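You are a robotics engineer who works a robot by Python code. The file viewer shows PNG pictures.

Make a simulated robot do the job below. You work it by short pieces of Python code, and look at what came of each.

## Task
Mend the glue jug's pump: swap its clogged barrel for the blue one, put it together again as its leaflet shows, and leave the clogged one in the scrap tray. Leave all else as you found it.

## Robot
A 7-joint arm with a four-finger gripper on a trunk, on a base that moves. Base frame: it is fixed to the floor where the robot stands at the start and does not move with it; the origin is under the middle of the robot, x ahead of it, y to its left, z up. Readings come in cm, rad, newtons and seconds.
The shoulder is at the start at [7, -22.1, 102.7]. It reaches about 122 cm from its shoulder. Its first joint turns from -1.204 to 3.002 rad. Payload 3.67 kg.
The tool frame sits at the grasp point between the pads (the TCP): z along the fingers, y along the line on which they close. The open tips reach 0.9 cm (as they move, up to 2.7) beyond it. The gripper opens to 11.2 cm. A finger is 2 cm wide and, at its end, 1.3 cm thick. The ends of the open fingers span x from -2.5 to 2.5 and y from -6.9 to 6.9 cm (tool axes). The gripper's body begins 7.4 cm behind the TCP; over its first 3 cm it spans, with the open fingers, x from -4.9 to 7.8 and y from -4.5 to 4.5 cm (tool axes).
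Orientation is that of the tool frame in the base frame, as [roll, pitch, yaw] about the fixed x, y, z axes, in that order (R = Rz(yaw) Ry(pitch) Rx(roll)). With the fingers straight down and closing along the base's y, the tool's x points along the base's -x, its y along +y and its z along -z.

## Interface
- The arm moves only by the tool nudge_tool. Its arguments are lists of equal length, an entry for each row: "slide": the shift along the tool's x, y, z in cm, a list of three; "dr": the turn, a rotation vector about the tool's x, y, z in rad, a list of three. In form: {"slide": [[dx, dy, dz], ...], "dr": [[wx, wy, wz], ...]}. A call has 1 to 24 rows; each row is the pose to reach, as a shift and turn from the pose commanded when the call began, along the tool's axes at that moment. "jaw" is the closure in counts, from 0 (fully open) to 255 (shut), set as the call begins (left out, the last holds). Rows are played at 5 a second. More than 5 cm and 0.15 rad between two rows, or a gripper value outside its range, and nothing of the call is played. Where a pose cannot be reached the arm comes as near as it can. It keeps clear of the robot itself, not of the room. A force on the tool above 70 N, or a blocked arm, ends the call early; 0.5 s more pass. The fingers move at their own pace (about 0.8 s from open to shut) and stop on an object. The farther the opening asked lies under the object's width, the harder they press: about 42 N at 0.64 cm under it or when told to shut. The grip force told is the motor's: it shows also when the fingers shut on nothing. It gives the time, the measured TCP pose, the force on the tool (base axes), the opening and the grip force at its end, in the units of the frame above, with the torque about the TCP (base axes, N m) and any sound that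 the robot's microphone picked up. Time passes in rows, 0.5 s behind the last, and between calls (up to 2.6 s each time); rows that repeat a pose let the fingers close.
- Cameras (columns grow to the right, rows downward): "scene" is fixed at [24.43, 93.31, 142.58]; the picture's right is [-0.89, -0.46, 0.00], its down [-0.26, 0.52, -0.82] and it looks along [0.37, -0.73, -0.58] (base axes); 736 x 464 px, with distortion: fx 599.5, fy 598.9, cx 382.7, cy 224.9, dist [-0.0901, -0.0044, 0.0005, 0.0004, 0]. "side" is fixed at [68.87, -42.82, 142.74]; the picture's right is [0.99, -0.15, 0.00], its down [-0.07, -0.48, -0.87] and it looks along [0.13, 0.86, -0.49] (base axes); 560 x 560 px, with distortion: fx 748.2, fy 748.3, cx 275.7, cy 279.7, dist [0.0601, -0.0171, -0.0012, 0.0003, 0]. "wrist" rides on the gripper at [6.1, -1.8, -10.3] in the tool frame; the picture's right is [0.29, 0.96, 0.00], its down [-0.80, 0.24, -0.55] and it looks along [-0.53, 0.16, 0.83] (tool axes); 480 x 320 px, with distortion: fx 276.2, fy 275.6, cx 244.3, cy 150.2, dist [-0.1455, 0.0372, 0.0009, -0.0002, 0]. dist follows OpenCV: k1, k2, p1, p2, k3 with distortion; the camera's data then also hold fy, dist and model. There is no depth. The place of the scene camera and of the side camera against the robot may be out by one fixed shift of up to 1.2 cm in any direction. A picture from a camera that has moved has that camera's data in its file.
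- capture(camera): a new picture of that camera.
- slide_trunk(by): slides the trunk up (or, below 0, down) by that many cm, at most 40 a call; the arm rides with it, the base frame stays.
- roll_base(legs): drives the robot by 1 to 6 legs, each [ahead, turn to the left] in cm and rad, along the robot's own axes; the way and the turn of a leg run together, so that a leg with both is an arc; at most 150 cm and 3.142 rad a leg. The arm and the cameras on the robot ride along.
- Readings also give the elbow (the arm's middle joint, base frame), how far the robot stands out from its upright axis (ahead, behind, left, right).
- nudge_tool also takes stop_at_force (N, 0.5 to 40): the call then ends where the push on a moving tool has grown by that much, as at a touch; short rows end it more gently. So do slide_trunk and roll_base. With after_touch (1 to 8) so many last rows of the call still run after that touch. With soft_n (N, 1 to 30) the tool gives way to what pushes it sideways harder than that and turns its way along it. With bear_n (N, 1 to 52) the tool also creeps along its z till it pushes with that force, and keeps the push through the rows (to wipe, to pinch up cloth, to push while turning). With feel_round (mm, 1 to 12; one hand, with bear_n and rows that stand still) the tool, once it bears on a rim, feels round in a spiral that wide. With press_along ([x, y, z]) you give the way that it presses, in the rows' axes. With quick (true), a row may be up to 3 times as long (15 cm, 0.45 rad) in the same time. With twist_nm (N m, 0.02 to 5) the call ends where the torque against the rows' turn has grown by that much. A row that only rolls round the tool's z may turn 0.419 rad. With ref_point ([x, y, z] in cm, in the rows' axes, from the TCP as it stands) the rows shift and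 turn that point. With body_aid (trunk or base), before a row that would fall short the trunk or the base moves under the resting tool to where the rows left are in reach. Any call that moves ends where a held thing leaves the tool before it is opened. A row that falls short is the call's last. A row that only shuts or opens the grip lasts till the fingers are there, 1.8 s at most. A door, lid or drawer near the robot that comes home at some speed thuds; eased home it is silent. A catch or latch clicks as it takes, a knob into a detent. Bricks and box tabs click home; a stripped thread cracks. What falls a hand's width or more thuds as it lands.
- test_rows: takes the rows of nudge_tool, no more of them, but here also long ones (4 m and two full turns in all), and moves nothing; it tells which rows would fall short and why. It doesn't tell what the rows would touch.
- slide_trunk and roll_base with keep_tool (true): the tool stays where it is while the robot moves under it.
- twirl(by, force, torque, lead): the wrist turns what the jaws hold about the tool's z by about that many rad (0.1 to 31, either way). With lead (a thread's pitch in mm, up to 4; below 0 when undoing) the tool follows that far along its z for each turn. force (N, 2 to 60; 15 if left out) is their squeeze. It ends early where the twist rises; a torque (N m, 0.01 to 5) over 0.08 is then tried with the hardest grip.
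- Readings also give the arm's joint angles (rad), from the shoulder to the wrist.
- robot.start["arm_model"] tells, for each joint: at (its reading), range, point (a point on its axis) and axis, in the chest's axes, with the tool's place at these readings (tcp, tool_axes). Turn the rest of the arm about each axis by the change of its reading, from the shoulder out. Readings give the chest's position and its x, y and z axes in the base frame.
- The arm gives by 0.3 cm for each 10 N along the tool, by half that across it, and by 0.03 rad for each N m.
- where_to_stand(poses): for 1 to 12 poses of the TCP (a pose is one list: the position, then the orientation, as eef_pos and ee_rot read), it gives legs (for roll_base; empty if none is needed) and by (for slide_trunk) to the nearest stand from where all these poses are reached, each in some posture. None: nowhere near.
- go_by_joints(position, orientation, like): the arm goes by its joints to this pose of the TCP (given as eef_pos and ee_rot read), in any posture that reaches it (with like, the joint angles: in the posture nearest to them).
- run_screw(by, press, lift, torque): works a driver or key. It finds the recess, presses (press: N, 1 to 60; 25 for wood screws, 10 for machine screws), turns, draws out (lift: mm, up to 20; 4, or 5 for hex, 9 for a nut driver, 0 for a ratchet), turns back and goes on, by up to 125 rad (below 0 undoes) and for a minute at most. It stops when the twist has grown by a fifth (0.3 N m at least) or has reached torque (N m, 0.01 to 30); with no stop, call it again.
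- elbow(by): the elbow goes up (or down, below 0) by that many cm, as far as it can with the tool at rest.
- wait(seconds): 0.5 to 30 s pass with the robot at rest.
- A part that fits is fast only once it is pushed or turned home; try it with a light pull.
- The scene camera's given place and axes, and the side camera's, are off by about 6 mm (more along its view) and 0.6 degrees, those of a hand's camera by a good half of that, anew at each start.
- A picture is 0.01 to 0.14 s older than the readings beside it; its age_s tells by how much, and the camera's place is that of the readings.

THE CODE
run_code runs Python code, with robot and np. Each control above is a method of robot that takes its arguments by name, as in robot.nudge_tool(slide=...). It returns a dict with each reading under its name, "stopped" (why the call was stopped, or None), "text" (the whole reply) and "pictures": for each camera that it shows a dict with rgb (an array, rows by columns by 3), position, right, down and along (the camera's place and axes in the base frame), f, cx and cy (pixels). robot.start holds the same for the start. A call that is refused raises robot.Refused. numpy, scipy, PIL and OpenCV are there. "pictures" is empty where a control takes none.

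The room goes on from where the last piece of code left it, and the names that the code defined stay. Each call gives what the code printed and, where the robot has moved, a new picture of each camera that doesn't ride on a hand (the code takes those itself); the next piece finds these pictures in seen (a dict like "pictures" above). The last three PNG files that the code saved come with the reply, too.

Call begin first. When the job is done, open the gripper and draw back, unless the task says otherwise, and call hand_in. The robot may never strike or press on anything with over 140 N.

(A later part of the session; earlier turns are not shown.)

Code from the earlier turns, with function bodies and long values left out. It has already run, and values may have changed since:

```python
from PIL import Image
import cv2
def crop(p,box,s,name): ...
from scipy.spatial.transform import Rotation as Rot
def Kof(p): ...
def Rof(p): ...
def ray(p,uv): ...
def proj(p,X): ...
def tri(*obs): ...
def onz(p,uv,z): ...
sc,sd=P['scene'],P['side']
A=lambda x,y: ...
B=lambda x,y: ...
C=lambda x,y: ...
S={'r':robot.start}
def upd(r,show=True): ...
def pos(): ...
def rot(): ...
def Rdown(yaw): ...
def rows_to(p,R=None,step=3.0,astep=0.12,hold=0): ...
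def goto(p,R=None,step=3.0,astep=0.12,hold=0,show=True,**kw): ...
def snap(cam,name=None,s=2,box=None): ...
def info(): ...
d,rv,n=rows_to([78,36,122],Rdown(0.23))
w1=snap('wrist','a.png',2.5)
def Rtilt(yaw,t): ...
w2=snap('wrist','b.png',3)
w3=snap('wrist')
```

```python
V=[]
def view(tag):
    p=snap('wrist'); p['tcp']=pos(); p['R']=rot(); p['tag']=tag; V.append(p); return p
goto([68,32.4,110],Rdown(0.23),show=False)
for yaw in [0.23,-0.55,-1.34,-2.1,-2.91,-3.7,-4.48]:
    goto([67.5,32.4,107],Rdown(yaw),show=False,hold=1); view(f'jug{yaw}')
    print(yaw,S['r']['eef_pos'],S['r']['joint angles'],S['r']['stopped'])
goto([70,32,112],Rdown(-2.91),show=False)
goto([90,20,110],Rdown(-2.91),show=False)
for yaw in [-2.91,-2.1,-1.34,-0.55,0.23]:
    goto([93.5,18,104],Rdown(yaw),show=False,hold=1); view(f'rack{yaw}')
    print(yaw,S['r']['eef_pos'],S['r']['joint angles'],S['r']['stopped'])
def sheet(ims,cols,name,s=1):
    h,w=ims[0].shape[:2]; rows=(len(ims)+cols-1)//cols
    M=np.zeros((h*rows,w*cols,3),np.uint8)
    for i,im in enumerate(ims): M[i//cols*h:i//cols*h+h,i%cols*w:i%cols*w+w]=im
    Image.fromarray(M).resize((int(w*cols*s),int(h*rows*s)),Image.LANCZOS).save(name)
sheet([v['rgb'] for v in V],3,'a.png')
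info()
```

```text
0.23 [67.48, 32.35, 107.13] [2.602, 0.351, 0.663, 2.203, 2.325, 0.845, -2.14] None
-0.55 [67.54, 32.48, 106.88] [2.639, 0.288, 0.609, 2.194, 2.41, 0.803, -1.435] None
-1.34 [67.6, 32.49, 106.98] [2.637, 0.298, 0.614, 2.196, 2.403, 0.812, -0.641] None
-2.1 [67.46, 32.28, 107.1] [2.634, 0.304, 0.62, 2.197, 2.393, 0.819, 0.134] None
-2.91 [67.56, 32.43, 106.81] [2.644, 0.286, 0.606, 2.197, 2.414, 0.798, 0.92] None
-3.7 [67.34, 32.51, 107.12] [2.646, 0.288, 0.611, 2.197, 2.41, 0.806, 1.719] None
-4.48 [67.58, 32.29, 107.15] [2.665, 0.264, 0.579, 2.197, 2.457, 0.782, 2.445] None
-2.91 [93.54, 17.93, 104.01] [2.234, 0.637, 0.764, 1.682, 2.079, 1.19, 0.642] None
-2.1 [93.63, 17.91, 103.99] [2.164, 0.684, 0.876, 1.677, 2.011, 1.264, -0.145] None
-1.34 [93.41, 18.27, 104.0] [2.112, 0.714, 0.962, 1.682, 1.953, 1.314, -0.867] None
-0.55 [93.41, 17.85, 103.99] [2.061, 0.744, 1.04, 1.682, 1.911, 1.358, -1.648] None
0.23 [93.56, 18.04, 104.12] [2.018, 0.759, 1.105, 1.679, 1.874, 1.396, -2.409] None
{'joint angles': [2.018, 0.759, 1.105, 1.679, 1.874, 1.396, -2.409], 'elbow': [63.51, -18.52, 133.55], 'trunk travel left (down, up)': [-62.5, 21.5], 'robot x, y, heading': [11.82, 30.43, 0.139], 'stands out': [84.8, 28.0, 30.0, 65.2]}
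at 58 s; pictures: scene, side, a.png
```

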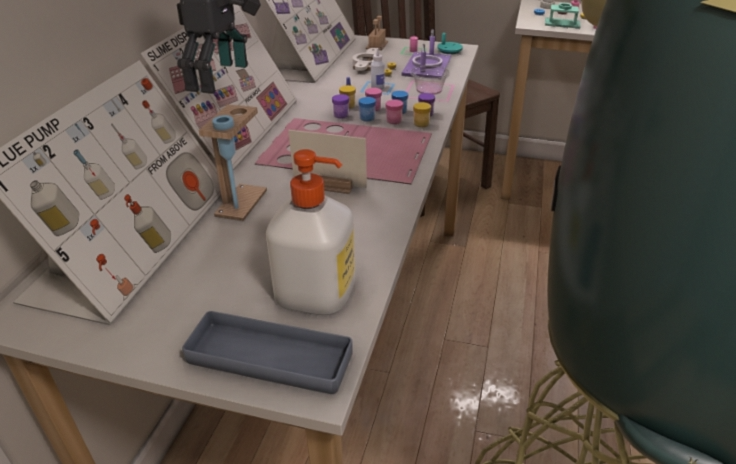

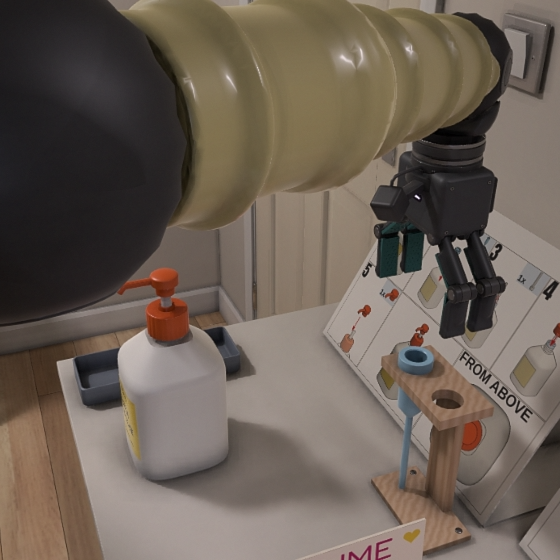

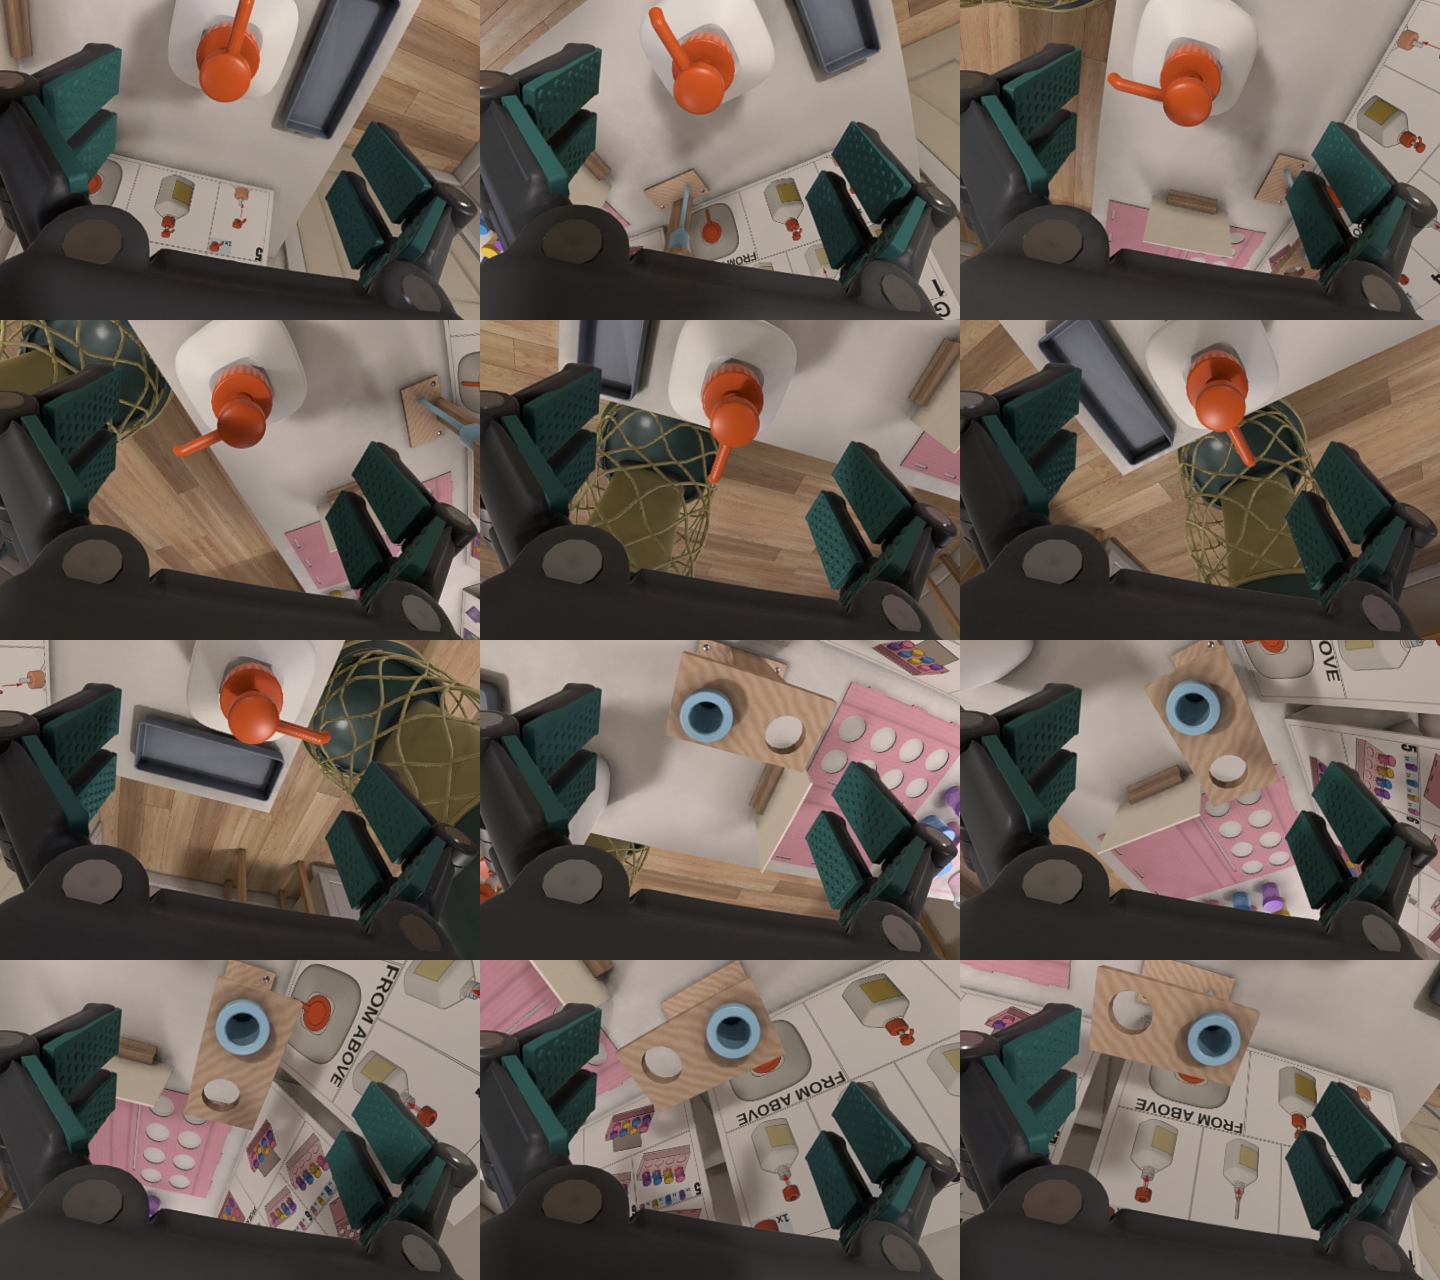

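```python
from scipy.optimize import least_squares
# nominal hand-eye
for v in V[:3]:
    print(v['R'].T@(v['position']-v['tcp']), (Rof(v)@v['R']).round(4).tolist())
st=np.stack([cv2.GaussianBlur(v['rgb'],(3,3),0) for v in V]).astype(float)
mask=np.ones((320,480),np.uint8)*255
cv2.fillPoly(mask,[np.array([(0,62),(45,62),(85,38),(127,42),(127,150),(100,200),(150,215),(160,240),(330,268),(318,195),(368,115),(390,118),(480,195),(480,320),(0,320)])],0)
sift=cv2.SIFT_create(contrastThreshold=0.015)
def feats(p,m=None):
    g=cv2.cvtColor(p['rgb'],cv2.COLOR_RGB2GRAY); g=cv2.resize(g,None,fx=2,fy=2,interpolation=cv2.INTER_CUBIC)
    k,d=sift.detectAndCompute(g,None if m is None else cv2.resize(m,None,fx=2,fy=2))
    return (np.array([x.pt for x in k])-0.25+.5)/2-.5,d
W=V+[w1,w2,w3]
F=[feats(v,mask) for v in W]
def und(p,uv): return cv2.undistortPointsIter(np.array(uv,float).reshape(-1,1,2),Kof(p),np.array(p['dist'],float),None,None,(3,50,1e-9))[:,0]
M=[]
bf=cv2.BFMatcher()
for i in range(len(W)):
  for j in range(i+1,len(W)):
    mm=[a for a,b in bf.knnMatch(F[i][1],F[j][1],k=2) if a.distance<0.75*b.distance]
    for a in mm:
        u,v=F[i][0][a.queryIdx],F[j][0][a.trainIdx]
        X,e=tri((W[i],u),(W[j],v))
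        dist=np.linalg.norm(X-W[i]['position'])
        if 70<X[2]<105 and dist<80 and e[0]<0.3+0.006*dist and X[0]>50: M.append((i,j,u,v,X))
print(len(M))
import collections
print(collections.Counter((m[0],m[1]) for m in M))
```

```text
[  6.153  -1.84  -10.074] [[0.2866, 0.9581, 0.0016], [-0.7975, 0.2395, -0.5537], [-0.5309, 0.1575, 0.8327]]
[  6.064  -1.727 -10.109] [[0.2873, 0.9578, -0.0012], [-0.7968, 0.2384, -0.5552], [-0.5315, 0.1605, 0.8317]]
[  6.028  -1.98  -10.249] [[0.2898, 0.9571, 0.0006], [-0.7963, 0.2415, -0.5545], [-0.5309, 0.1603, 0.8322]]
2216
Counter({(9, 10): 192, (10, 11): 142, (13, 14): 125, (10, 14): 122, (8, 9): 110, (9, 11): 110, (0, 12): 109, (9, 14): 102, (11, 14): 76, (8, 10): 70, (0, 13): 56, (7, 9): 54, (0, 2): 44, (12, 13): 43, (8, 14): 40, (2, 12): 38, (2, 13): 38, (0, 1): 37, (1, 2): 37, (7, 10): 37, (7, 8): 36, (10, 13): 36, (11, 13): 35, (2, 10): 31, (1, 12): 30, (1, 13): 28, (2, 3): 27, (9, 13): 27, (2, 6): 25, (1, 11): 22, (1, 10): 21, (10, 12): 19, (0, 10): 17, (0, 11): 17, (0, 14): 17, (6, 13): 15, (8, 11): 15, (3, 4): 13, (2, 4): 12, (1, 14): 11, (5, 6): 11, (2, 14): 10, (7, 11): 10, (12, 14): 10, (4, 5): 9, (5, 12): 9, (0, 6): 8, (1, 3): 8, (1, 9): 8, (2, 11): 8, (6, 12): 8, (11, 12): 8, (0, 3): 6, (1, 6): 6, (9, 12): 6, (1, 4): 5, (0, 5): 4, (3, 12): 4, (6, 11): 4, (8, 12): 4, (2, 8): 3, (3, 5): 3, (3, 10): 3, (4, 12): 3, (8, 13): 3, (1, 5): 2, (2, 9): 2, (3, 6): 2, (3, 11): 2, (3, 13): 2, (7, 12): 2, (0, 4): 1, (0, 8): 1, (2, 5): 1, (2, 7): 1, (3, 8): 1, (4, 8): 1, (7, 14): 1})
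at 58 s; pictures: none, as the robot has not moved
```

```python
I=np.array([m[0] for m in M]);J=np.array([m[1] for m in M])
U=np.c_[und(W[0],[m[2] for m in M]),np.ones(len(M))];Vv=np.c_[und(W[0],[m[3] for m in M]),np.ones(len(M))]
def orth(R):
    u,_,vt=np.linalg.svd(R); return u@vt
R0s=np.array([orth(Rof(p)).T for p in W]); T0s=np.array([p['position'] for p in W],float)
def poses(x,per):
    Rc=Rot.from_rotvec(x[3:6]).as_matrix()
    Rs=R0s@Rc; Ts=T0s+R0s@x[:3]
    if per:
        e=x[6:].reshape(-1,6); Ts=Ts+e[:,:3]; Rs=Rot.from_rotvec(e[:,3:]).as_matrix()@Rs
    return Rs,Ts
def res(x,per):
    Rs,Ts=poses(x,per)
    a=np.einsum('nij,nj->ni',Rs[I],U); b=np.einsum('nij,nj->ni',Rs[J],Vv); t=Ts[J]-Ts[I]
    e=np.einsum('ni,ni->n',np.cross(a,b),t)
    ga=np.einsum('nji,nj->ni',Rs[I],np.cross(b,t))[:,:2]; gb=np.einsum('nji,nj->ni',Rs[J],np.cross(t,a))[:,:2]
    r=276*e/np.sqrt((ga**2).sum(1)+(gb**2).sum(1))/0.4
    pr=[x[:3]/0.4,x[3:6]/0.007]
    if per: e=x[6:].reshape(-1,6); pr+=[(e[:,:3]/0.03).ravel(),(e[:,3:]/0.001).ravel()]
    return np.concatenate([r]+pr)
print('before',np.median(np.abs(res(np.zeros(6),0)[:len(M)]))*.4)
s0=least_squares(res,np.zeros(6),args=(0,),loss='soft_l1',x_scale='jac'); print(s0.x,np.median(np.abs(s0.fun[:len(M)]))*.4)
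def res2(x):
    r=res(x,1); n=len(M); r[:n]=np.sign(r[:n])*np.sqrt(np.log1p(r[:n]**2)); return r
s1=least_squares(res2,np.r_[s0.x,np.zeros(6*len(W))],x_scale='jac'); print(s1.x[:6],np.median(np.abs(res(s1.x,1)[:len(M)]))*.4)
print(np.sqrt(np.diag(np.linalg.inv(s1.jac.T@s1.jac)))[:6])
print(s1.x[6:].reshape(-1,6)*[1,1,1,1000,1000,1000])
```

```text
before 1.0956576045422157
[ 0.186 -0.022  0.175  0.004  0.004 -0.   ] 0.6452395968073266
[0.199 0.034 0.022 0.001 0.004 0.   ] 0.1678151603450103
[0.014 0.059 0.073 0.001 0.001 0.001]
[[-0.018  0.045 -0.007  0.866  1.148  1.622]
 [-0.031 -0.022 -0.015 -1.215  1.367 -0.416]
 [-0.003  0.014 -0.007  0.488 -0.007  0.325]
 [ 0.012 -0.007 -0.003 -0.343 -0.307 -0.422]
 [-0.031  0.006  0.006  0.203  0.725 -0.194]
 [ 0.011 -0.021 -0.004 -0.614 -0.29  -0.167]
 [ 0.027  0.01   0.024  1.245 -1.582 -0.266]
 [-0.001  0.002  0.    -0.265  0.367  0.31 ]
 [ 0.038 -0.008 -0.009 -0.267 -1.628  0.029]
 [-0.003 -0.043  0.038 -1.553 -0.955 -0.097]
 [-0.054  0.018 -0.04   0.582  2.102  0.538]
 [ 0.017  0.026  0.012  1.131 -0.105  0.384]
 [ 0.037 -0.02   0.008  0.168 -1.188 -0.788]
 [-0.024 -0.015  0.005 -0.552  0.523 -0.945]
 [ 0.023  0.015 -0.008  0.2   -0.333 -0.069]]
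at 58 s; pictures: none, as the robot has not moved
```

```python
HE=s1.x[:6].copy()
def mk(p,R,T):
    q=dict(p); q['position']=T; q['right'],q['down'],q['along']=R.T; return q
Rs,Ts=poses(s1.x,1); WC=[mk(p,R,T) for p,R,T in zip(W,Rs,Ts)]
def fixw(p):
    R=orth(Rof(p)).T; return mk(p,R@Rot.from_rotvec(HE[3:]).as_matrix(),np.array(p['position'])+R@HE[:3])
def rays(p,uv):
    n=und(p,uv); d=np.c_[n,np.ones(len(n))]@Rof(p); return np.array(p['position']),d/np.linalg.norm(d,axis=1)[:,None]
def cyl_d(o,d,cx,cy,r,zb,zt):
    t0=(zt-o[2])/d[:,2]; t1=(zb-o[2])/d[:,2]
    ts=((cx-o[0])*d[:,0]+(cy-o[1])*d[:,1])/(d[:,0]**2+d[:,1]**2)
    t=np.clip(ts,np.minimum(t0,t1),np.maximum(t0,t1))
    return np.hypot(o[0]+t*d[:,0]-cx,o[1]+t*d[:,1]-cy)-r
def contour(score,thr,seed,up=4):
    s=cv2.resize(score.astype(np.float32),None,fx=up,fy=up,interpolation=cv2.INTER_CUBIC)
    cs,_=cv2.findContours((s>thr).astype(np.uint8),cv2.RETR_EXTERNAL,cv2.CHAIN_APPROX_NONE)
    c=max(cs,key=lambda c:cv2.pointPolygonTest(c,(float(seed[0]*up),float(seed[1]*up)),True) if len(c)>100 else -1e9)
    return (c[:,0]+.5)/up-.5
def circ(c,r,n=48): 
    a=np.linspace(0,2*np.pi,n); return np.c_[c[0]+r*np.cos(a),c[1]+r*np.sin(a),np.full(n,c[2])]
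def over(p,curves,center,half,s,col=(0,255,0)):
    u=proj(p,center); x0,y0=int(u[0]-half),int(u[1]-half)
    im=np.array(Image.fromarray(p['rgb']).crop((x0,y0,x0+2*half,y0+2*half)).resize((2*half*s,2*half*s),Image.LANCZOS))
    for c in curves:
        q=(np.atleast_2d(proj(p,c))-[x0,y0]+.5)*s-.5
        if len(q)==1: cv2.drawMarker(im,tuple(int(round(t)) for t in q[0]),col,cv2.MARKER_CROSS,10,1)
        else: cv2.polylines(im,[np.round(q*16).astype(np.int32)],False,col,1,cv2.LINE_AA,4)
    return im
obs=[]
for p in WC[7:12]:
    f=p['rgb'].astype(float); c=contour((f[...,2]-f[...,0])/(f.sum(2)+30),0.0,proj(p,[93.5,20.2,96.7])); obs.append(rays(p,c[::4]))
s=least_squares(lambda x:np.concatenate([cyl_d(o,d,x[0],x[1],x[2],x[3]-1.0,x[3]) for o,d in obs]),[93.5,20.2,1.7,96.7],loss='cauchy',f_scale=0.03)
print(s.x,np.median(abs(s.fun))); bl=s.x
sheet([over(p,[circ([bl[0],bl[1],bl[3]],bl[2]),circ([bl[0],bl[1],bl[3]],1.05),circ([95,14.2,95.6],1.4)],[94.2,17.2,96],80,3) for p in WC[7:12]],3,'a.png')
sheet([over(p,[circ([67.5,32.4,101.8],1.55),circ([67.5,32.4,97.6],2.3)],[67.5,32.4,100],60,3) for p in WC[:7]+[WC[12]]],4,'b.png')
```

```text
[93.169 18.84   1.833 95.746] 0.015302550337421561
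at 58 s; pictures: a.png, b.png
```

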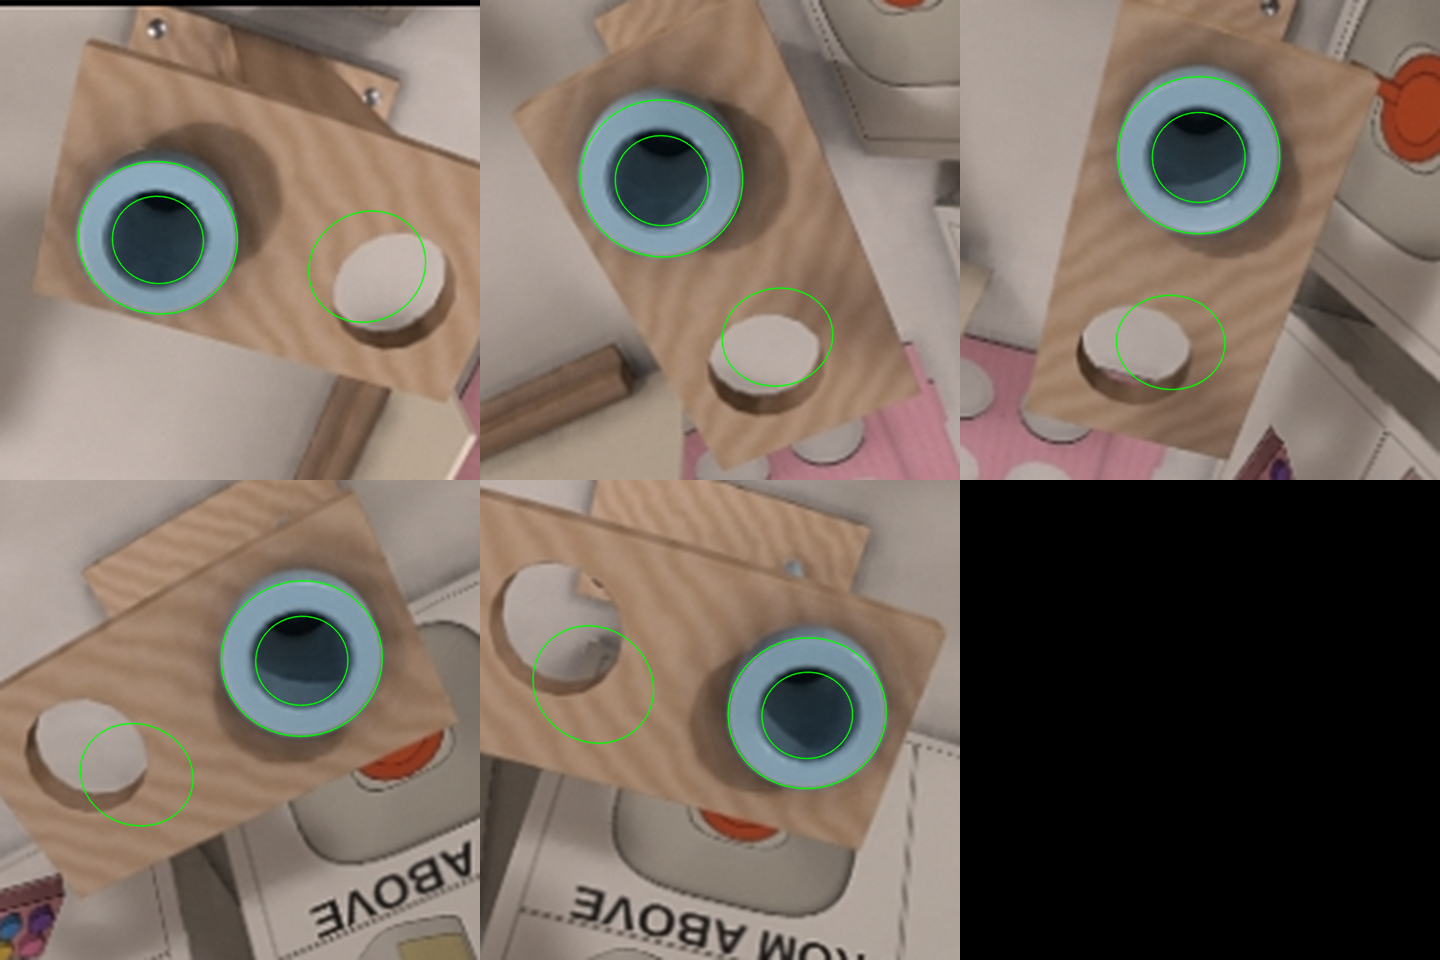

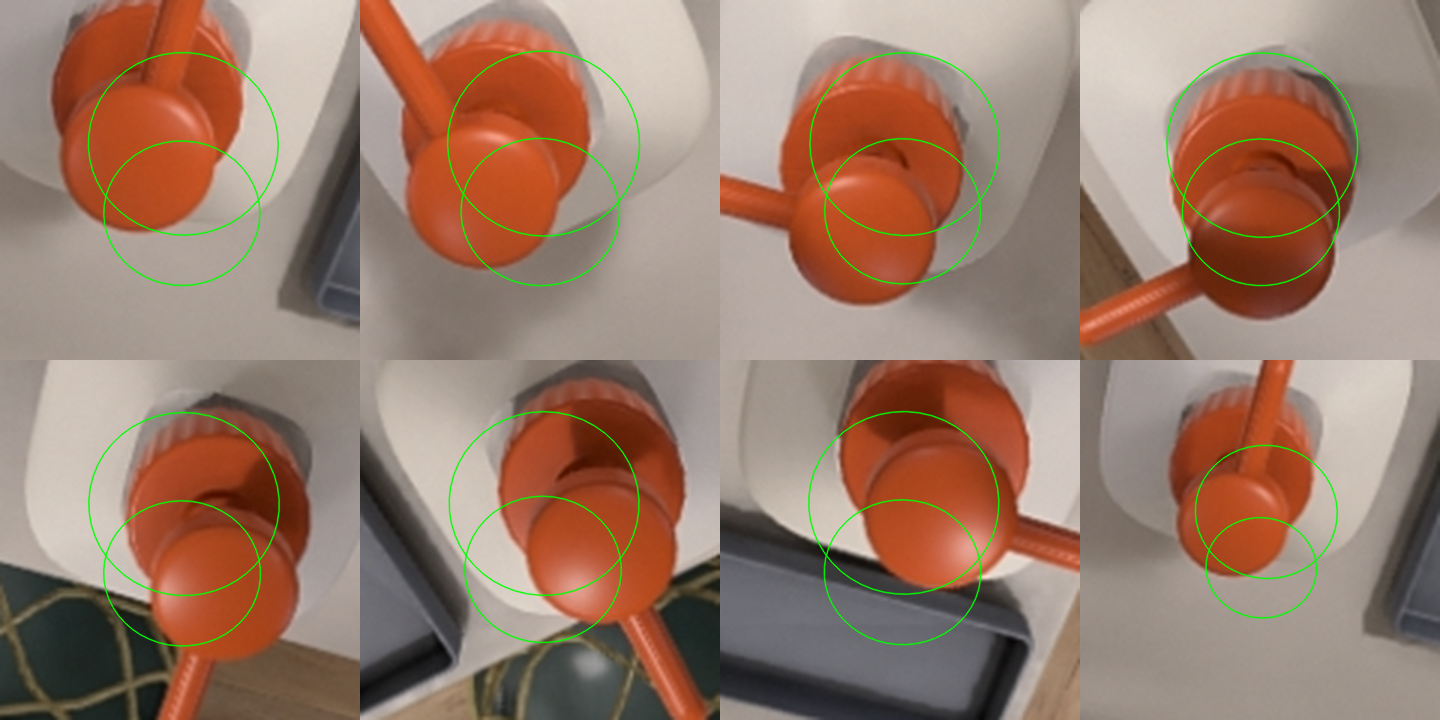

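```python
def orange(p):
    f=p['rgb'].astype(float); return (f[...,0]-2*f[...,1]+0.0*f[...,2])/(f[...,0]+40)
obs=[]
for p in WC[:7]+[WC[12]]:
    c=contour(orange(p),-0.25,proj(p,[67.1,31.1,101])); obs.append(rays(p,c[::4]))
def pump(x,o,d): return np.minimum(cyl_d(o,d,x[0],x[1],x[2],x[3]-1.2,x[3]),cyl_d(o,d,x[7],x[8],x[4],x[5],x[6]))
s=least_squares(lambda x:np.concatenate([pump(x,o,d) for o,d in obs]),[67.1,31.1,1.55,101,2.3,93.8,96.8,67.1,31.1],loss='cauchy',f_scale=0.03)
print(s.x,np.median(abs(s.fun))); pu=s.x
# spare hole centre (top edge) from hand-picked centres
def px(p,center,half,s,xy):
    u=proj(p,center); x0,y0=int(u[0]-half),int(u[1]-half); return np.array([x0,y0])+(np.array(xy)+.5)/s-.5
hc=[(394,291),(767-480,364),(1134-960,355),(87,755-480),(557-480,629-480)]
print('hole',tri(*[(p,px(p,[94.2,17.2,96],80,3,h)) for p,h in zip(WC[7:12],hc)]))
hole=tri(*[(p,px(p,[94.2,17.2,96],80,3,h)) for p,h in zip(WC[7:12],hc)])[0]
sheet([over(p,[circ(hole,1.45),circ(hole-[0,0,1],1.45)],hole,40,6) for p in WC[7:12]],3,'a.png')
sheet([over(p,[circ([pu[0],pu[1],pu[3]],pu[2]),circ([pu[7],pu[8],pu[6]],pu[4]),circ([pu[7],pu[8],pu[5]],pu[4])],[67.1,31.1,99],60,3) for p in WC[:7]+[WC[12]]],4,'b.png')
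```

```text
[ 67.19   31.217   1.547 101.015   2.357  94.456  96.474  67.235  31.214] 0.053083775372987585
hole (array([94.58 , 12.818, 94.434]), [0.01, 0.03, 0.04, 0.0, 0.02])
at 58 s; pictures: a.png, b.png
```

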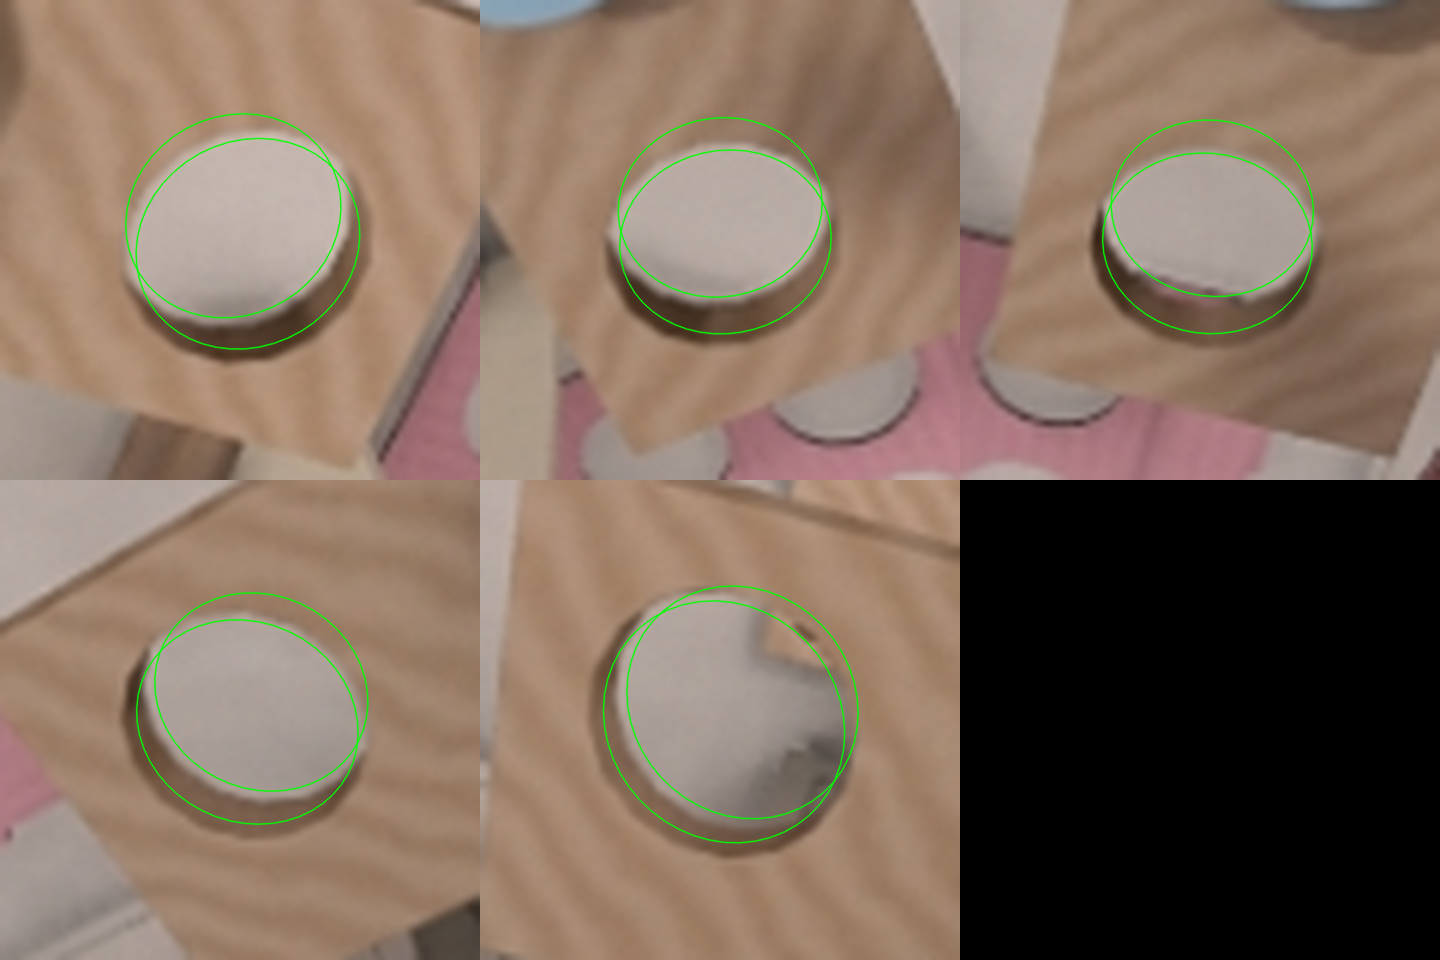

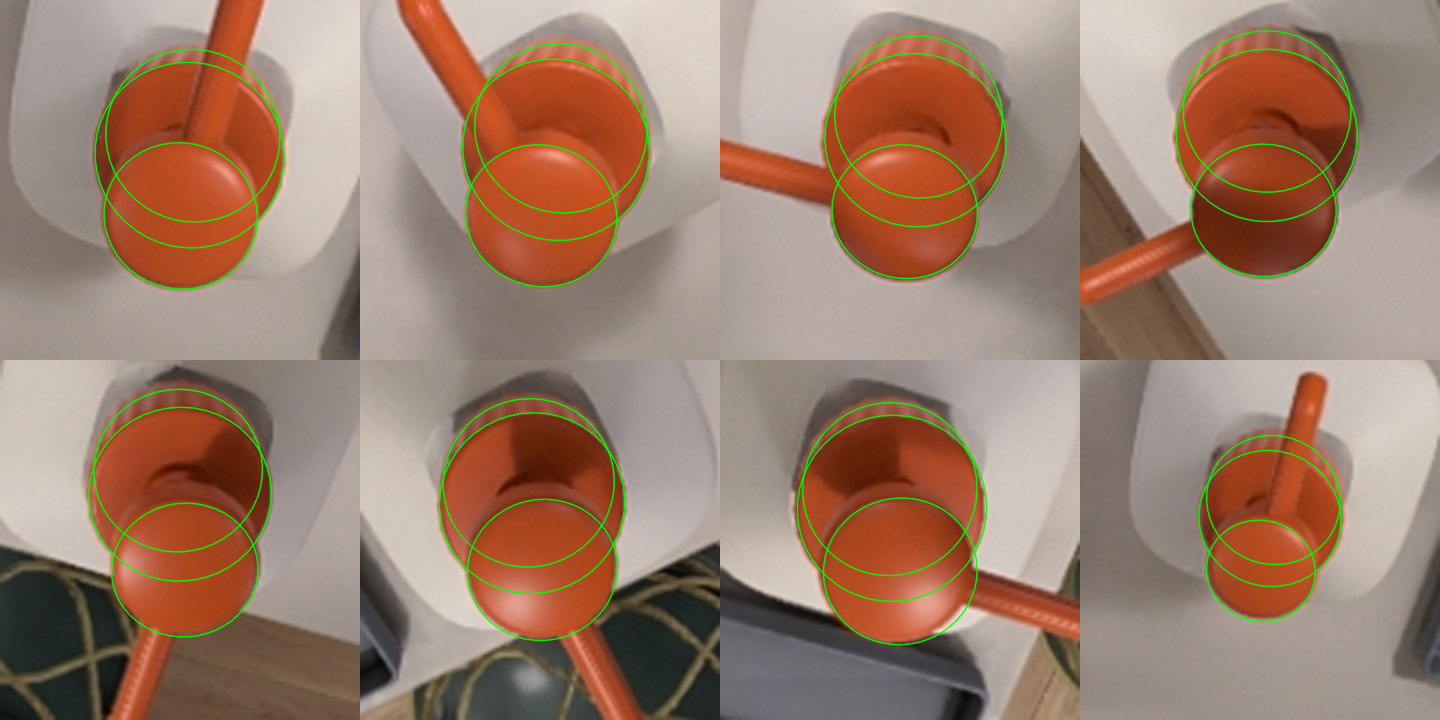

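```python
JX=np.array([67.21,31.21])
scr1=tri((WC[7],px(WC[7],[94.2,17.2,96],80,3,(157,29))),(WC[9],px(WC[9],[94.2,17.2,96],80,3,(1270-960,7))),(WC[12],(302/2.5-.3,352/2.5-.3)))
print(scr1)
def fixcam(p,x):
    R=orth(Rof(p)).T; return mk(p,Rot.from_rotvec(x[3:]).as_matrix()@R,np.array(p['position'])+x[:3])
known=[([93.17,18.84,95.8],A(780,280),B(318,617)),(hole,A(833,248),B(413,746)),(scr1[0],A(772,600),B(309,966))]
free=[(A(1188,441),C(237,212)),(A(826,585),B(276,1013)),(A(847,511),B(446,1141)),(A(385,990),B(38,547)),((343,427),(57,361)),(A(172,392),B(419,213)),(A(430,212),B(722,425)),(A(220,755),B(172,360)),((290,130),B(345,1107))]
cs=[contour(orange(p),-0.25,proj(p,[67.5,32.4,96.5])) for p in (sc,sd)]
ch=[contour(orange(p),-0.25,proj(p,[67.5,32.4,101.5])) for p in (sc,sd)]
def rf(x):
    a,b=fixcam(sc,x[:6]),fixcam(sd,x[6:12]); out=[]
    for X,u,v in known: out+=[(proj(a,X)-u)/0.6,(proj(b,X)-v)/0.6]
    for u,v in free:
        X=tri((a,u),(b,v))[0]; out+=[(proj(a,X)-u)/1.2,(proj(b,X)-v)/1.2]
    for p,c,h in zip((a,b),cs,ch):
        for cc in (c,h):
            o,d=rays(p,cc[::8]); e=np.minimum(cyl_d(o,d,*JX,1.55,x[17],101.0),cyl_d(o,d,*JX,2.34,x[15],x[16]))/0.07
            out.append(0.4*np.sign(e)*np.sqrt(np.log1p(e**2)))
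    out+=[(x[:3]-x[12:15])/0.5,(x[6:9]-x[12:15])/0.5,x[12:15]/0.8,x[3:6]/0.008,x[9:12]/0.008,[(x[16]-96.6)/0.3]]
    return np.concatenate(out)
x0=np.array([-.3,-1.3,-.9,0,0,0]*2+[-.3,-1.3,-.9,93.6,96.6,99.8])
s=least_squares(rf,x0,x_scale='jac'); print(s.x); print(s.fun[:48])
FX={'scene':s.x[:6].copy(),'side':s.x[6:12].copy()}; zz=s.x[15:]
def cam(name):
    p=robot.capture(camera=name)['pictures'][name]
    if name=='wrist': q=fixw(p); q['tcp']=pos(); q['R']=rot(); return q
    return fixcam(p,FX[name])
SC,SD=fixcam(sc,FX['scene']),fixcam(sd,FX['side'])
for u,v in free: print(tri((SC,u),(SD,v)))
cv=[circ([*JX,101],1.55),circ([*JX,zz[2]],1.55),circ([*JX,zz[0]],2.34),circ([*JX,zz[1]],2.34)]
cr=[circ([93.17,18.84,95.75],1.83),circ([93.17,18.84,94.5],1.83),circ(hole,1.57),np.array([[93.17,18.84,95.75],[93.17,18.84,77]])]
sheet([over(SC,cv,[*JX,98],50,7),over(SD,cv,[*JX,98],50,7),over(SC,cr,[94,17,89],70,5),over(SD,cr,[94,17,89],70,5)],2,'a.png')
```

```text
(array([95.291, 21.076, 76.798]), [0.02, 0.05, 0.03])
[-0.41  -1.126 -1.31  -0.002  0.    -0.003 -0.389 -1.047 -1.017  0.    -0.001 -0.005 -0.334 -0.909 -0.973 93.493 96.583 98.994]
[-0.933 -1.47   0.231 -1.22   0.468  1.668 -0.425  0.825  0.563 -0.398  0.437  0.116  0.591  0.255  0.697 -0.432  0.466  0.284  0.648 -0.608  0.01
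  0.006  0.015 -0.015  0.367  0.229  0.287 -0.295 -0.734 -0.184 -0.633  0.268 -0.128 -0.134 -0.109  0.172 -0.008 -0.009 -0.011  0.015 -0.099 -0.078
 -0.074  0.094 -0.626 -0.402 -1.156  1.073]
(array([62.262, 29.992, 99.776]), [0.11, 0.11])
(array([93.255, 18.778, 76.908]), [0.13, 0.13])
(array([97.446, 11.71 , 76.779]), [0.0, 0.0])
(array([90.889, 53.232, 76.666]), [0.08, 0.08])
(array([49.985, 52.412, 75.928]), [0.12, 0.12])
(array([105.919,  44.584,  98.777]), [0.03, 0.03])
(array([110.731,  24.961,  98.528]), [0.0, 0.0])
(array([97.355, 52.99 , 87.406]), [0.02, 0.02])
(array([89.747,  3.897, 87.779]), [0.18, 0.18])
at 58 s; pictures: a.png
```

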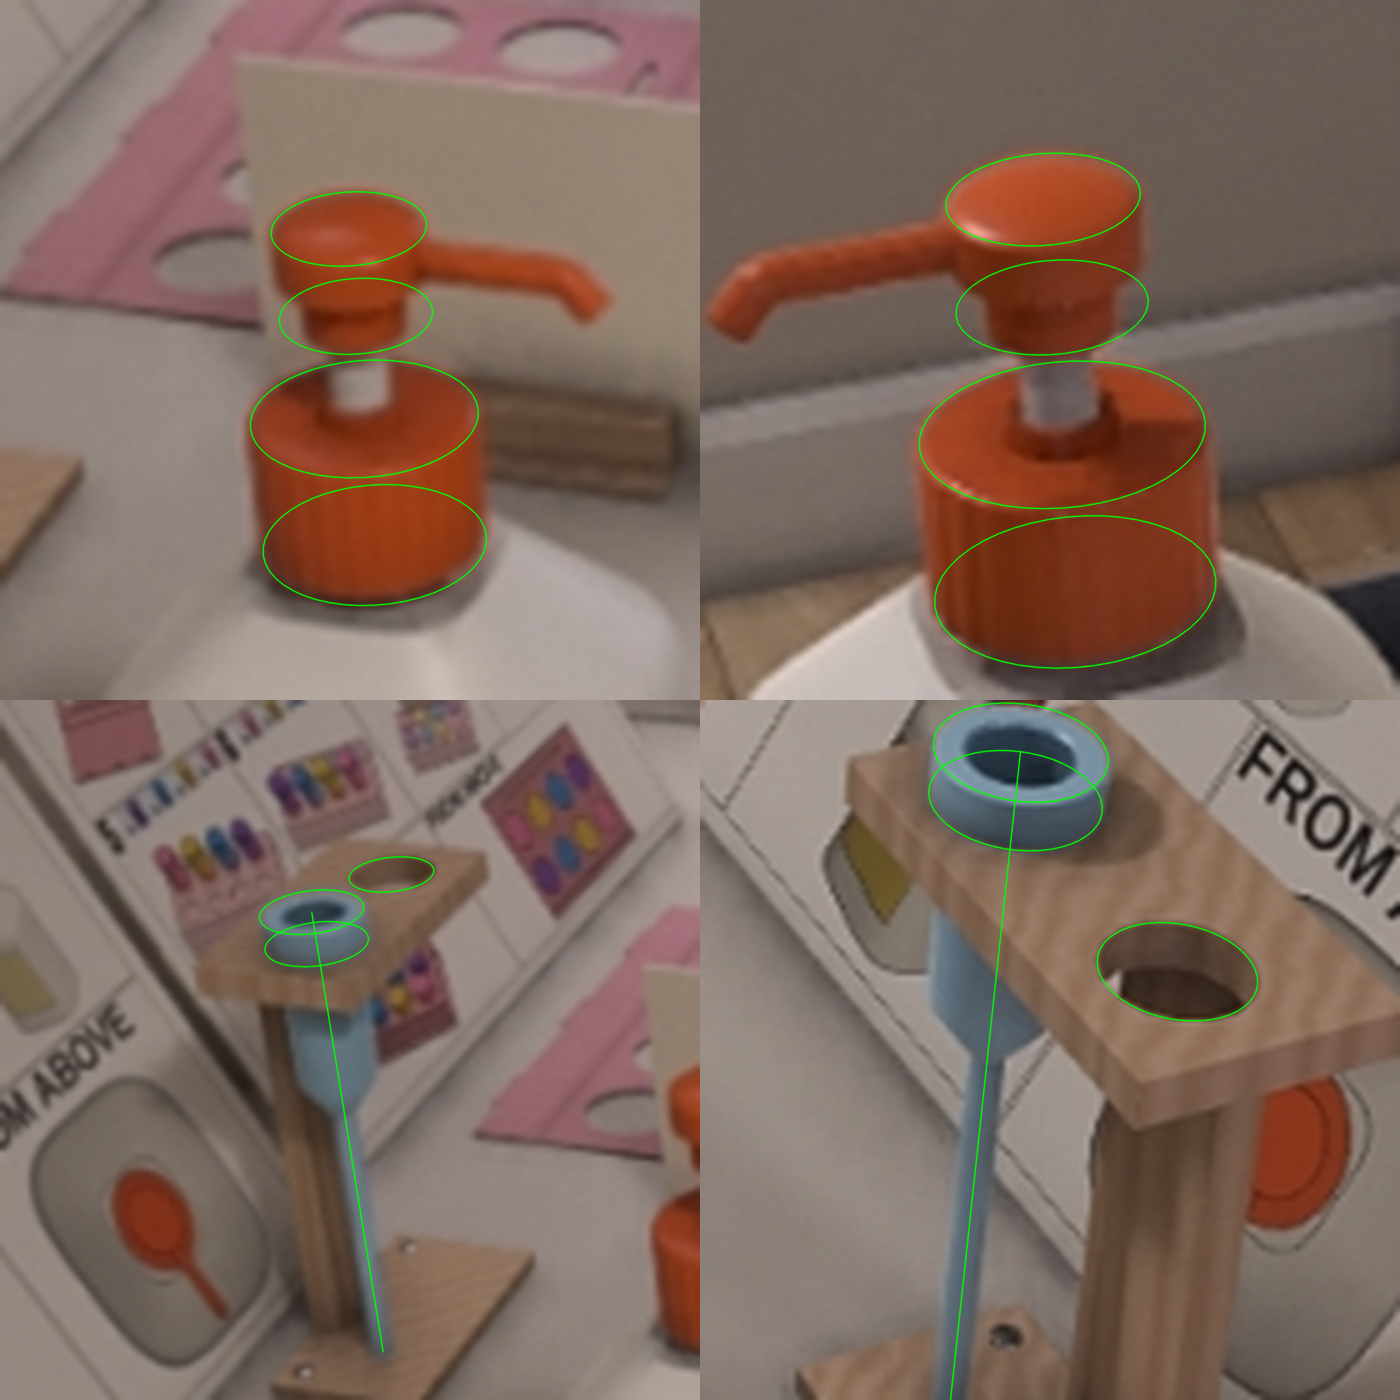

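```python
goto([80,25,110],Rdown(0.23),show=False)
upd(robot.elbow(by=22),False); info()
goto([75,30,108],Rdown(0.23))
def jaw(j,n=3,show=True): return upd(robot.nudge_tool(slide=[[0,0,0]]*n,dr=[[0,0,0]]*n,jaw=j),show)
ims=[];JW={}
for j in [100,140,170,200,230,255]:
    jaw(j,5,False); print(j,S['r']['width'],S['r']['grasp_force'])
    a=cam('wrist'); b=cam('side'); JW[j]=(S['r']['width'],a,b,pos(),rot())
    wd=S['r']['width']/2
    T=lambda q:pos()+np.array(q,float)@rot().T
    cv=[T([[x,y,0],[x,y,2.7]]) for x in(-2.5,-.5,.5,2.5) for y in (-wd,wd)]+[T([[-2.5,y,z],[2.5,y,z]]) for y in (-wd,wd) for z in (2,2.7)]
    ims.append((over(a,cv,T([0,0,0.5]),120,2),over(b,cv,T([0,0,0]),48,5)))
sheet([i[0] for i in ims],3,'a.png');sheet([i[1] for i in ims],3,'b.png')
```

```text
{'joint angles': [2.628, 0.33, 0.435, 1.965, 2.51, 0.906, -2.557], 'elbow': [51.15, -2.29, 159.36], 'trunk travel left (down, up)': [-62.5, 21.5], 'robot x, y, heading': [11.82, 30.43, 0.139], 'stands out': [73.4, 28.0, 30.0, 46.0]}
t 62.9 pos [75.01, 29.96, 108.1] rot [-3.141, 0.001, -2.918] F [-0.3, 0.1, 0.6] T [-0.02, 0.0, -0.01] w 11.2 g 0.0 stop None
   >> ["joints allow a turn about the tool's z of: [5.585, -0.873]"]
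100 6.8 0.0
140 5.02 0.0
170 3.74 0.0
200 2.43 0.2
230 1.1 0.0
255 0.01 32.9
at 71 s; pictures: scene, side, a.png, b.png
```

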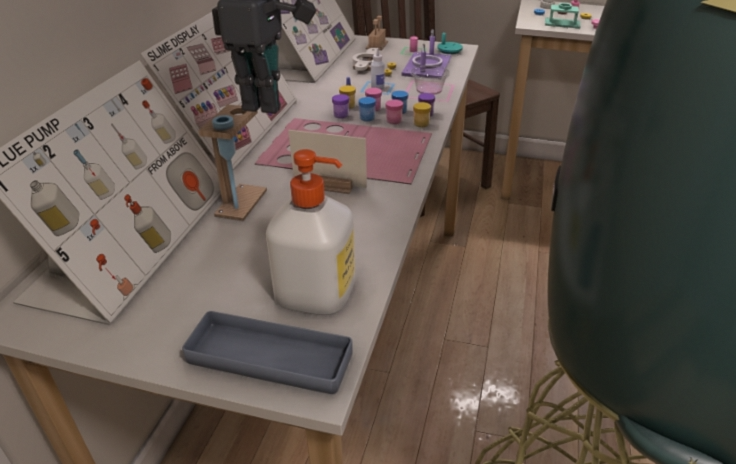

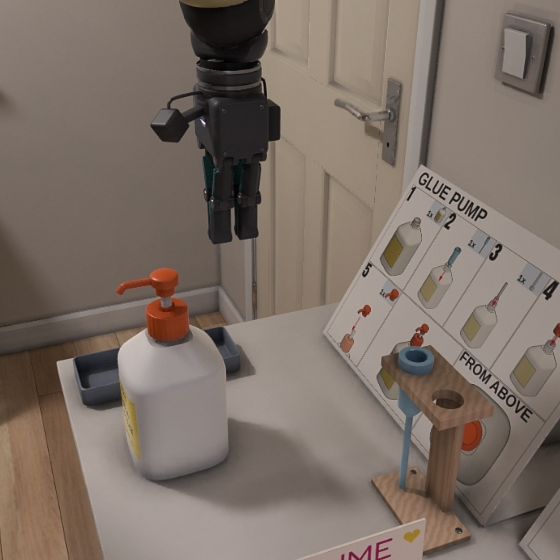

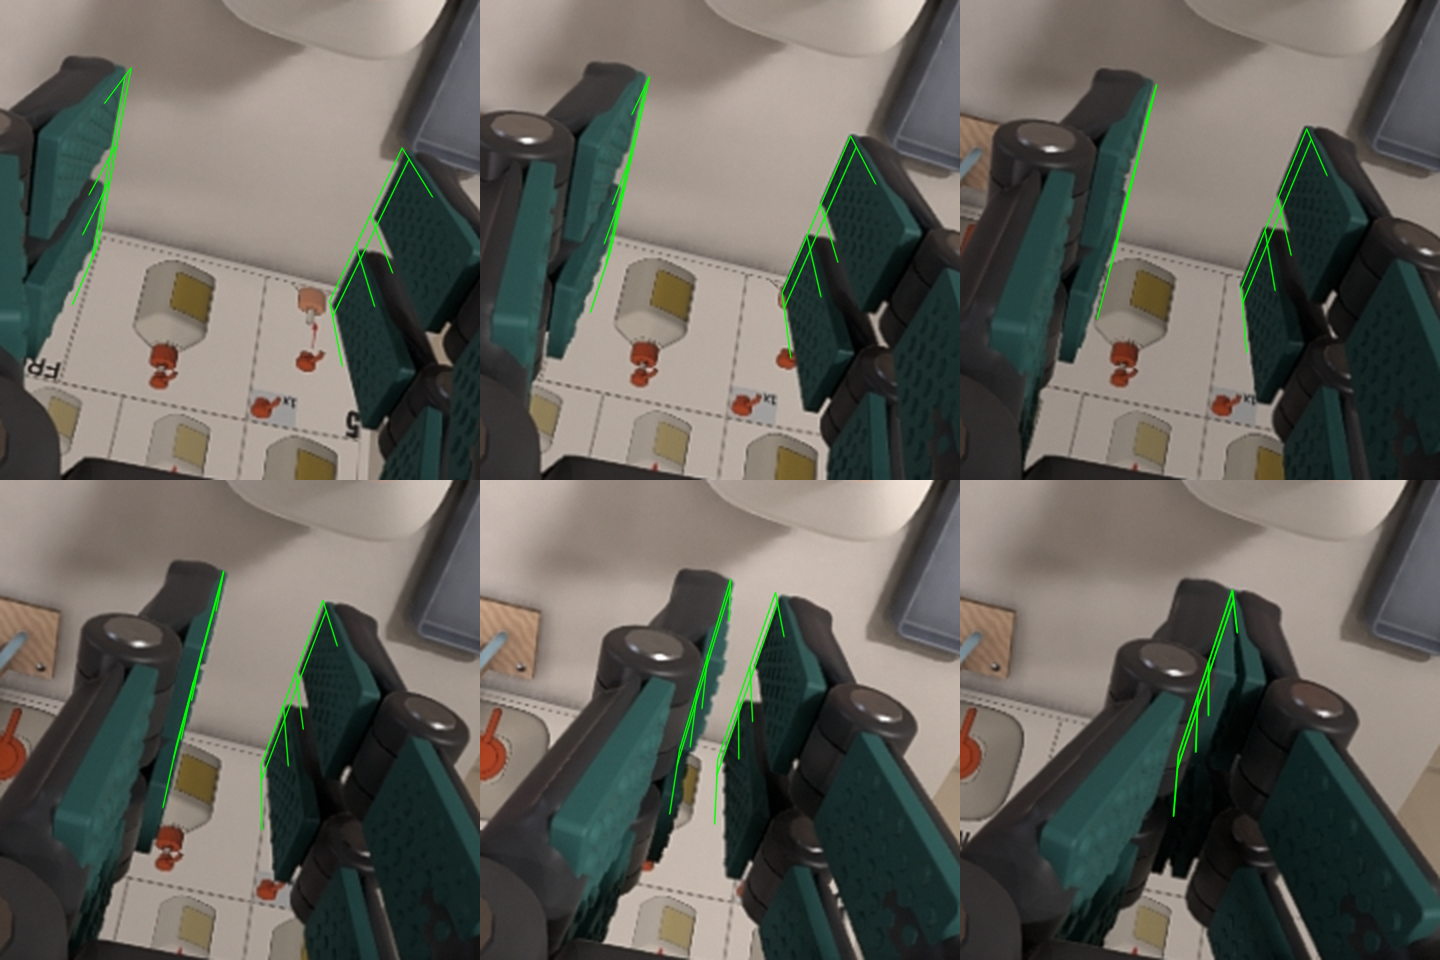

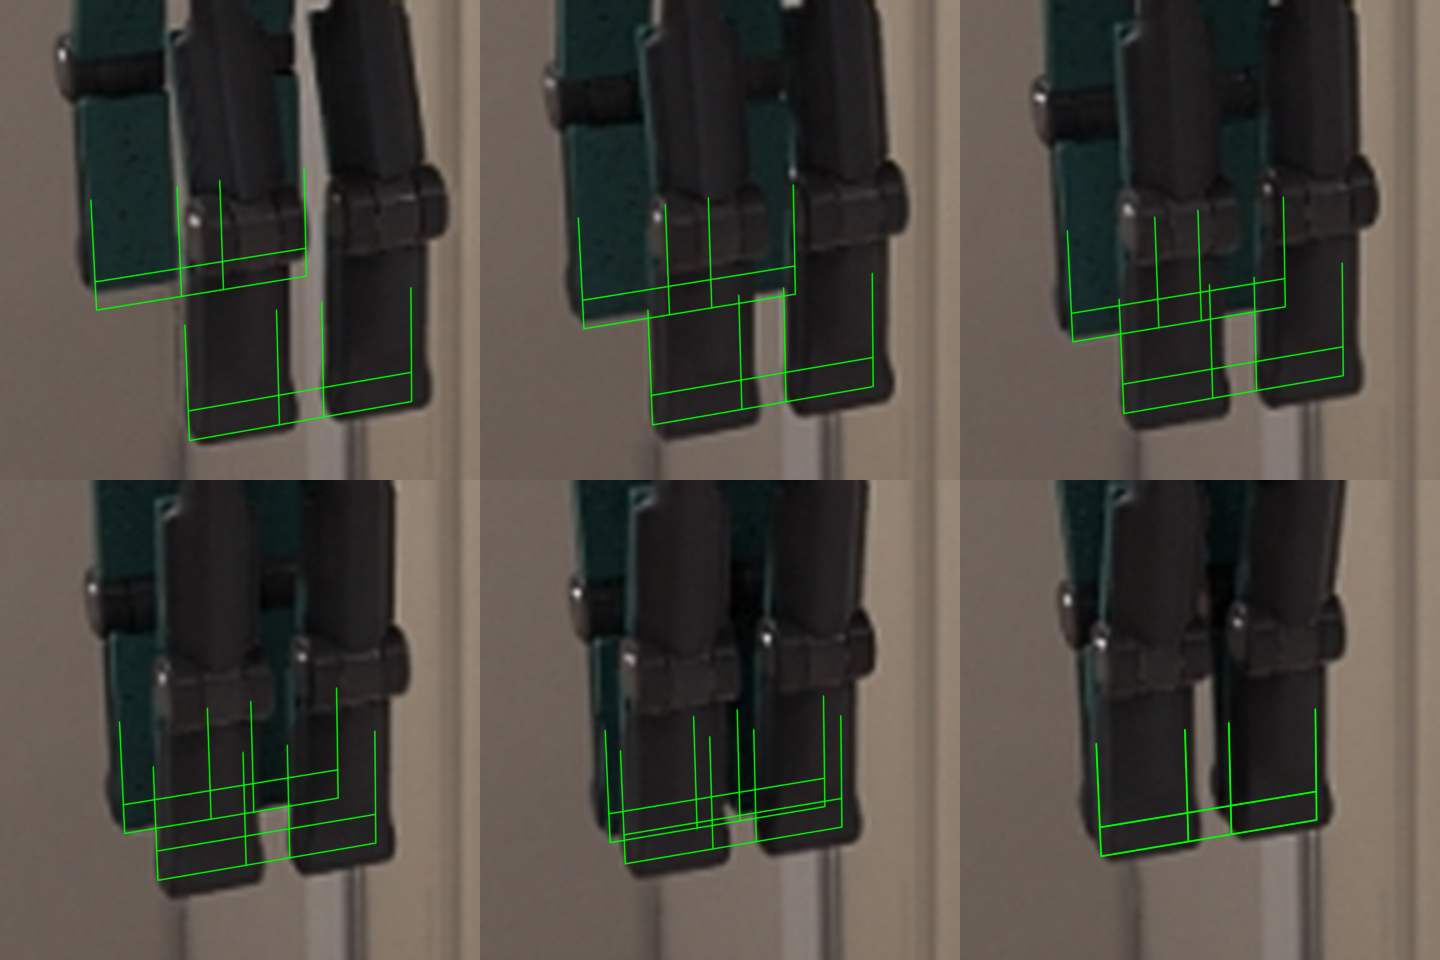

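```python
def jw(w): return int(round(255*(1-w/11.2)))
def settle(p,R,n=2,tol=0.06,**kw):
    for i in range(n):
        if np.linalg.norm(pos()-p)<tol and np.linalg.norm(Rot.from_matrix(rot().T@R).as_rotvec())<0.004: break
        goto(p,R,hold=1,show=False,**kw)
    upd(S['r'])
YH=0.24
goto([*JX,107],Rdown(YH),jaw=jw(5.2),show=False,hold=1)
goto([*JX,101.9],Rdown(YH),step=1.0,stop_at_force=6)
settle(np.array([*JX,101.9]),Rdown(YH))
def look(center,curves=[],name='a.png',half=60,s=4,wc=None):
    a,b,c=cam('scene'),cam('side'),cam('wrist')
    ims=[over(a,curves,center,half,s),over(b,curves,center,half,s),over(c,curves,center if wc is None else wc,half*s//2,2)]
    sheet(ims,3,name); return a,b,c
L=look([*JX,100]); info()
```

```text
t 75.0 pos [67.06, 31.35, 101.9] rot [3.139, 0.002, -2.901] F [0.1, 1.4, -0.5] T [0.02, -0.01, 0.03] w 5.11 g 0.1 stop None
   >> ["joints allow a turn about the tool's z of: [5.585, -1.047]"]
t 76.2 pos [67.2, 31.38, 101.84] rot [3.141, -0.006, -2.902] F [-0.5, 0.5, -0.1] T [0.0, -0.03, 0.01] w 5.11 g 0.0 stop None
   >> ["joints allow a turn about the tool's z of: [5.585, -1.047]"]
{'joint angles': [2.564, 0.291, 0.583, 2.231, 2.293, 0.73, -2.147], 'elbow': [53.74, 0.3, 158.62], 'trunk travel left (down, up)': [-62.5, 21.5], 'robot x, y, heading': [11.82, 30.43, 0.139], 'stands out': [61.2, 28.0, 30.0, 43.9]}
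at 76 s; pictures: scene, side, a.png
```

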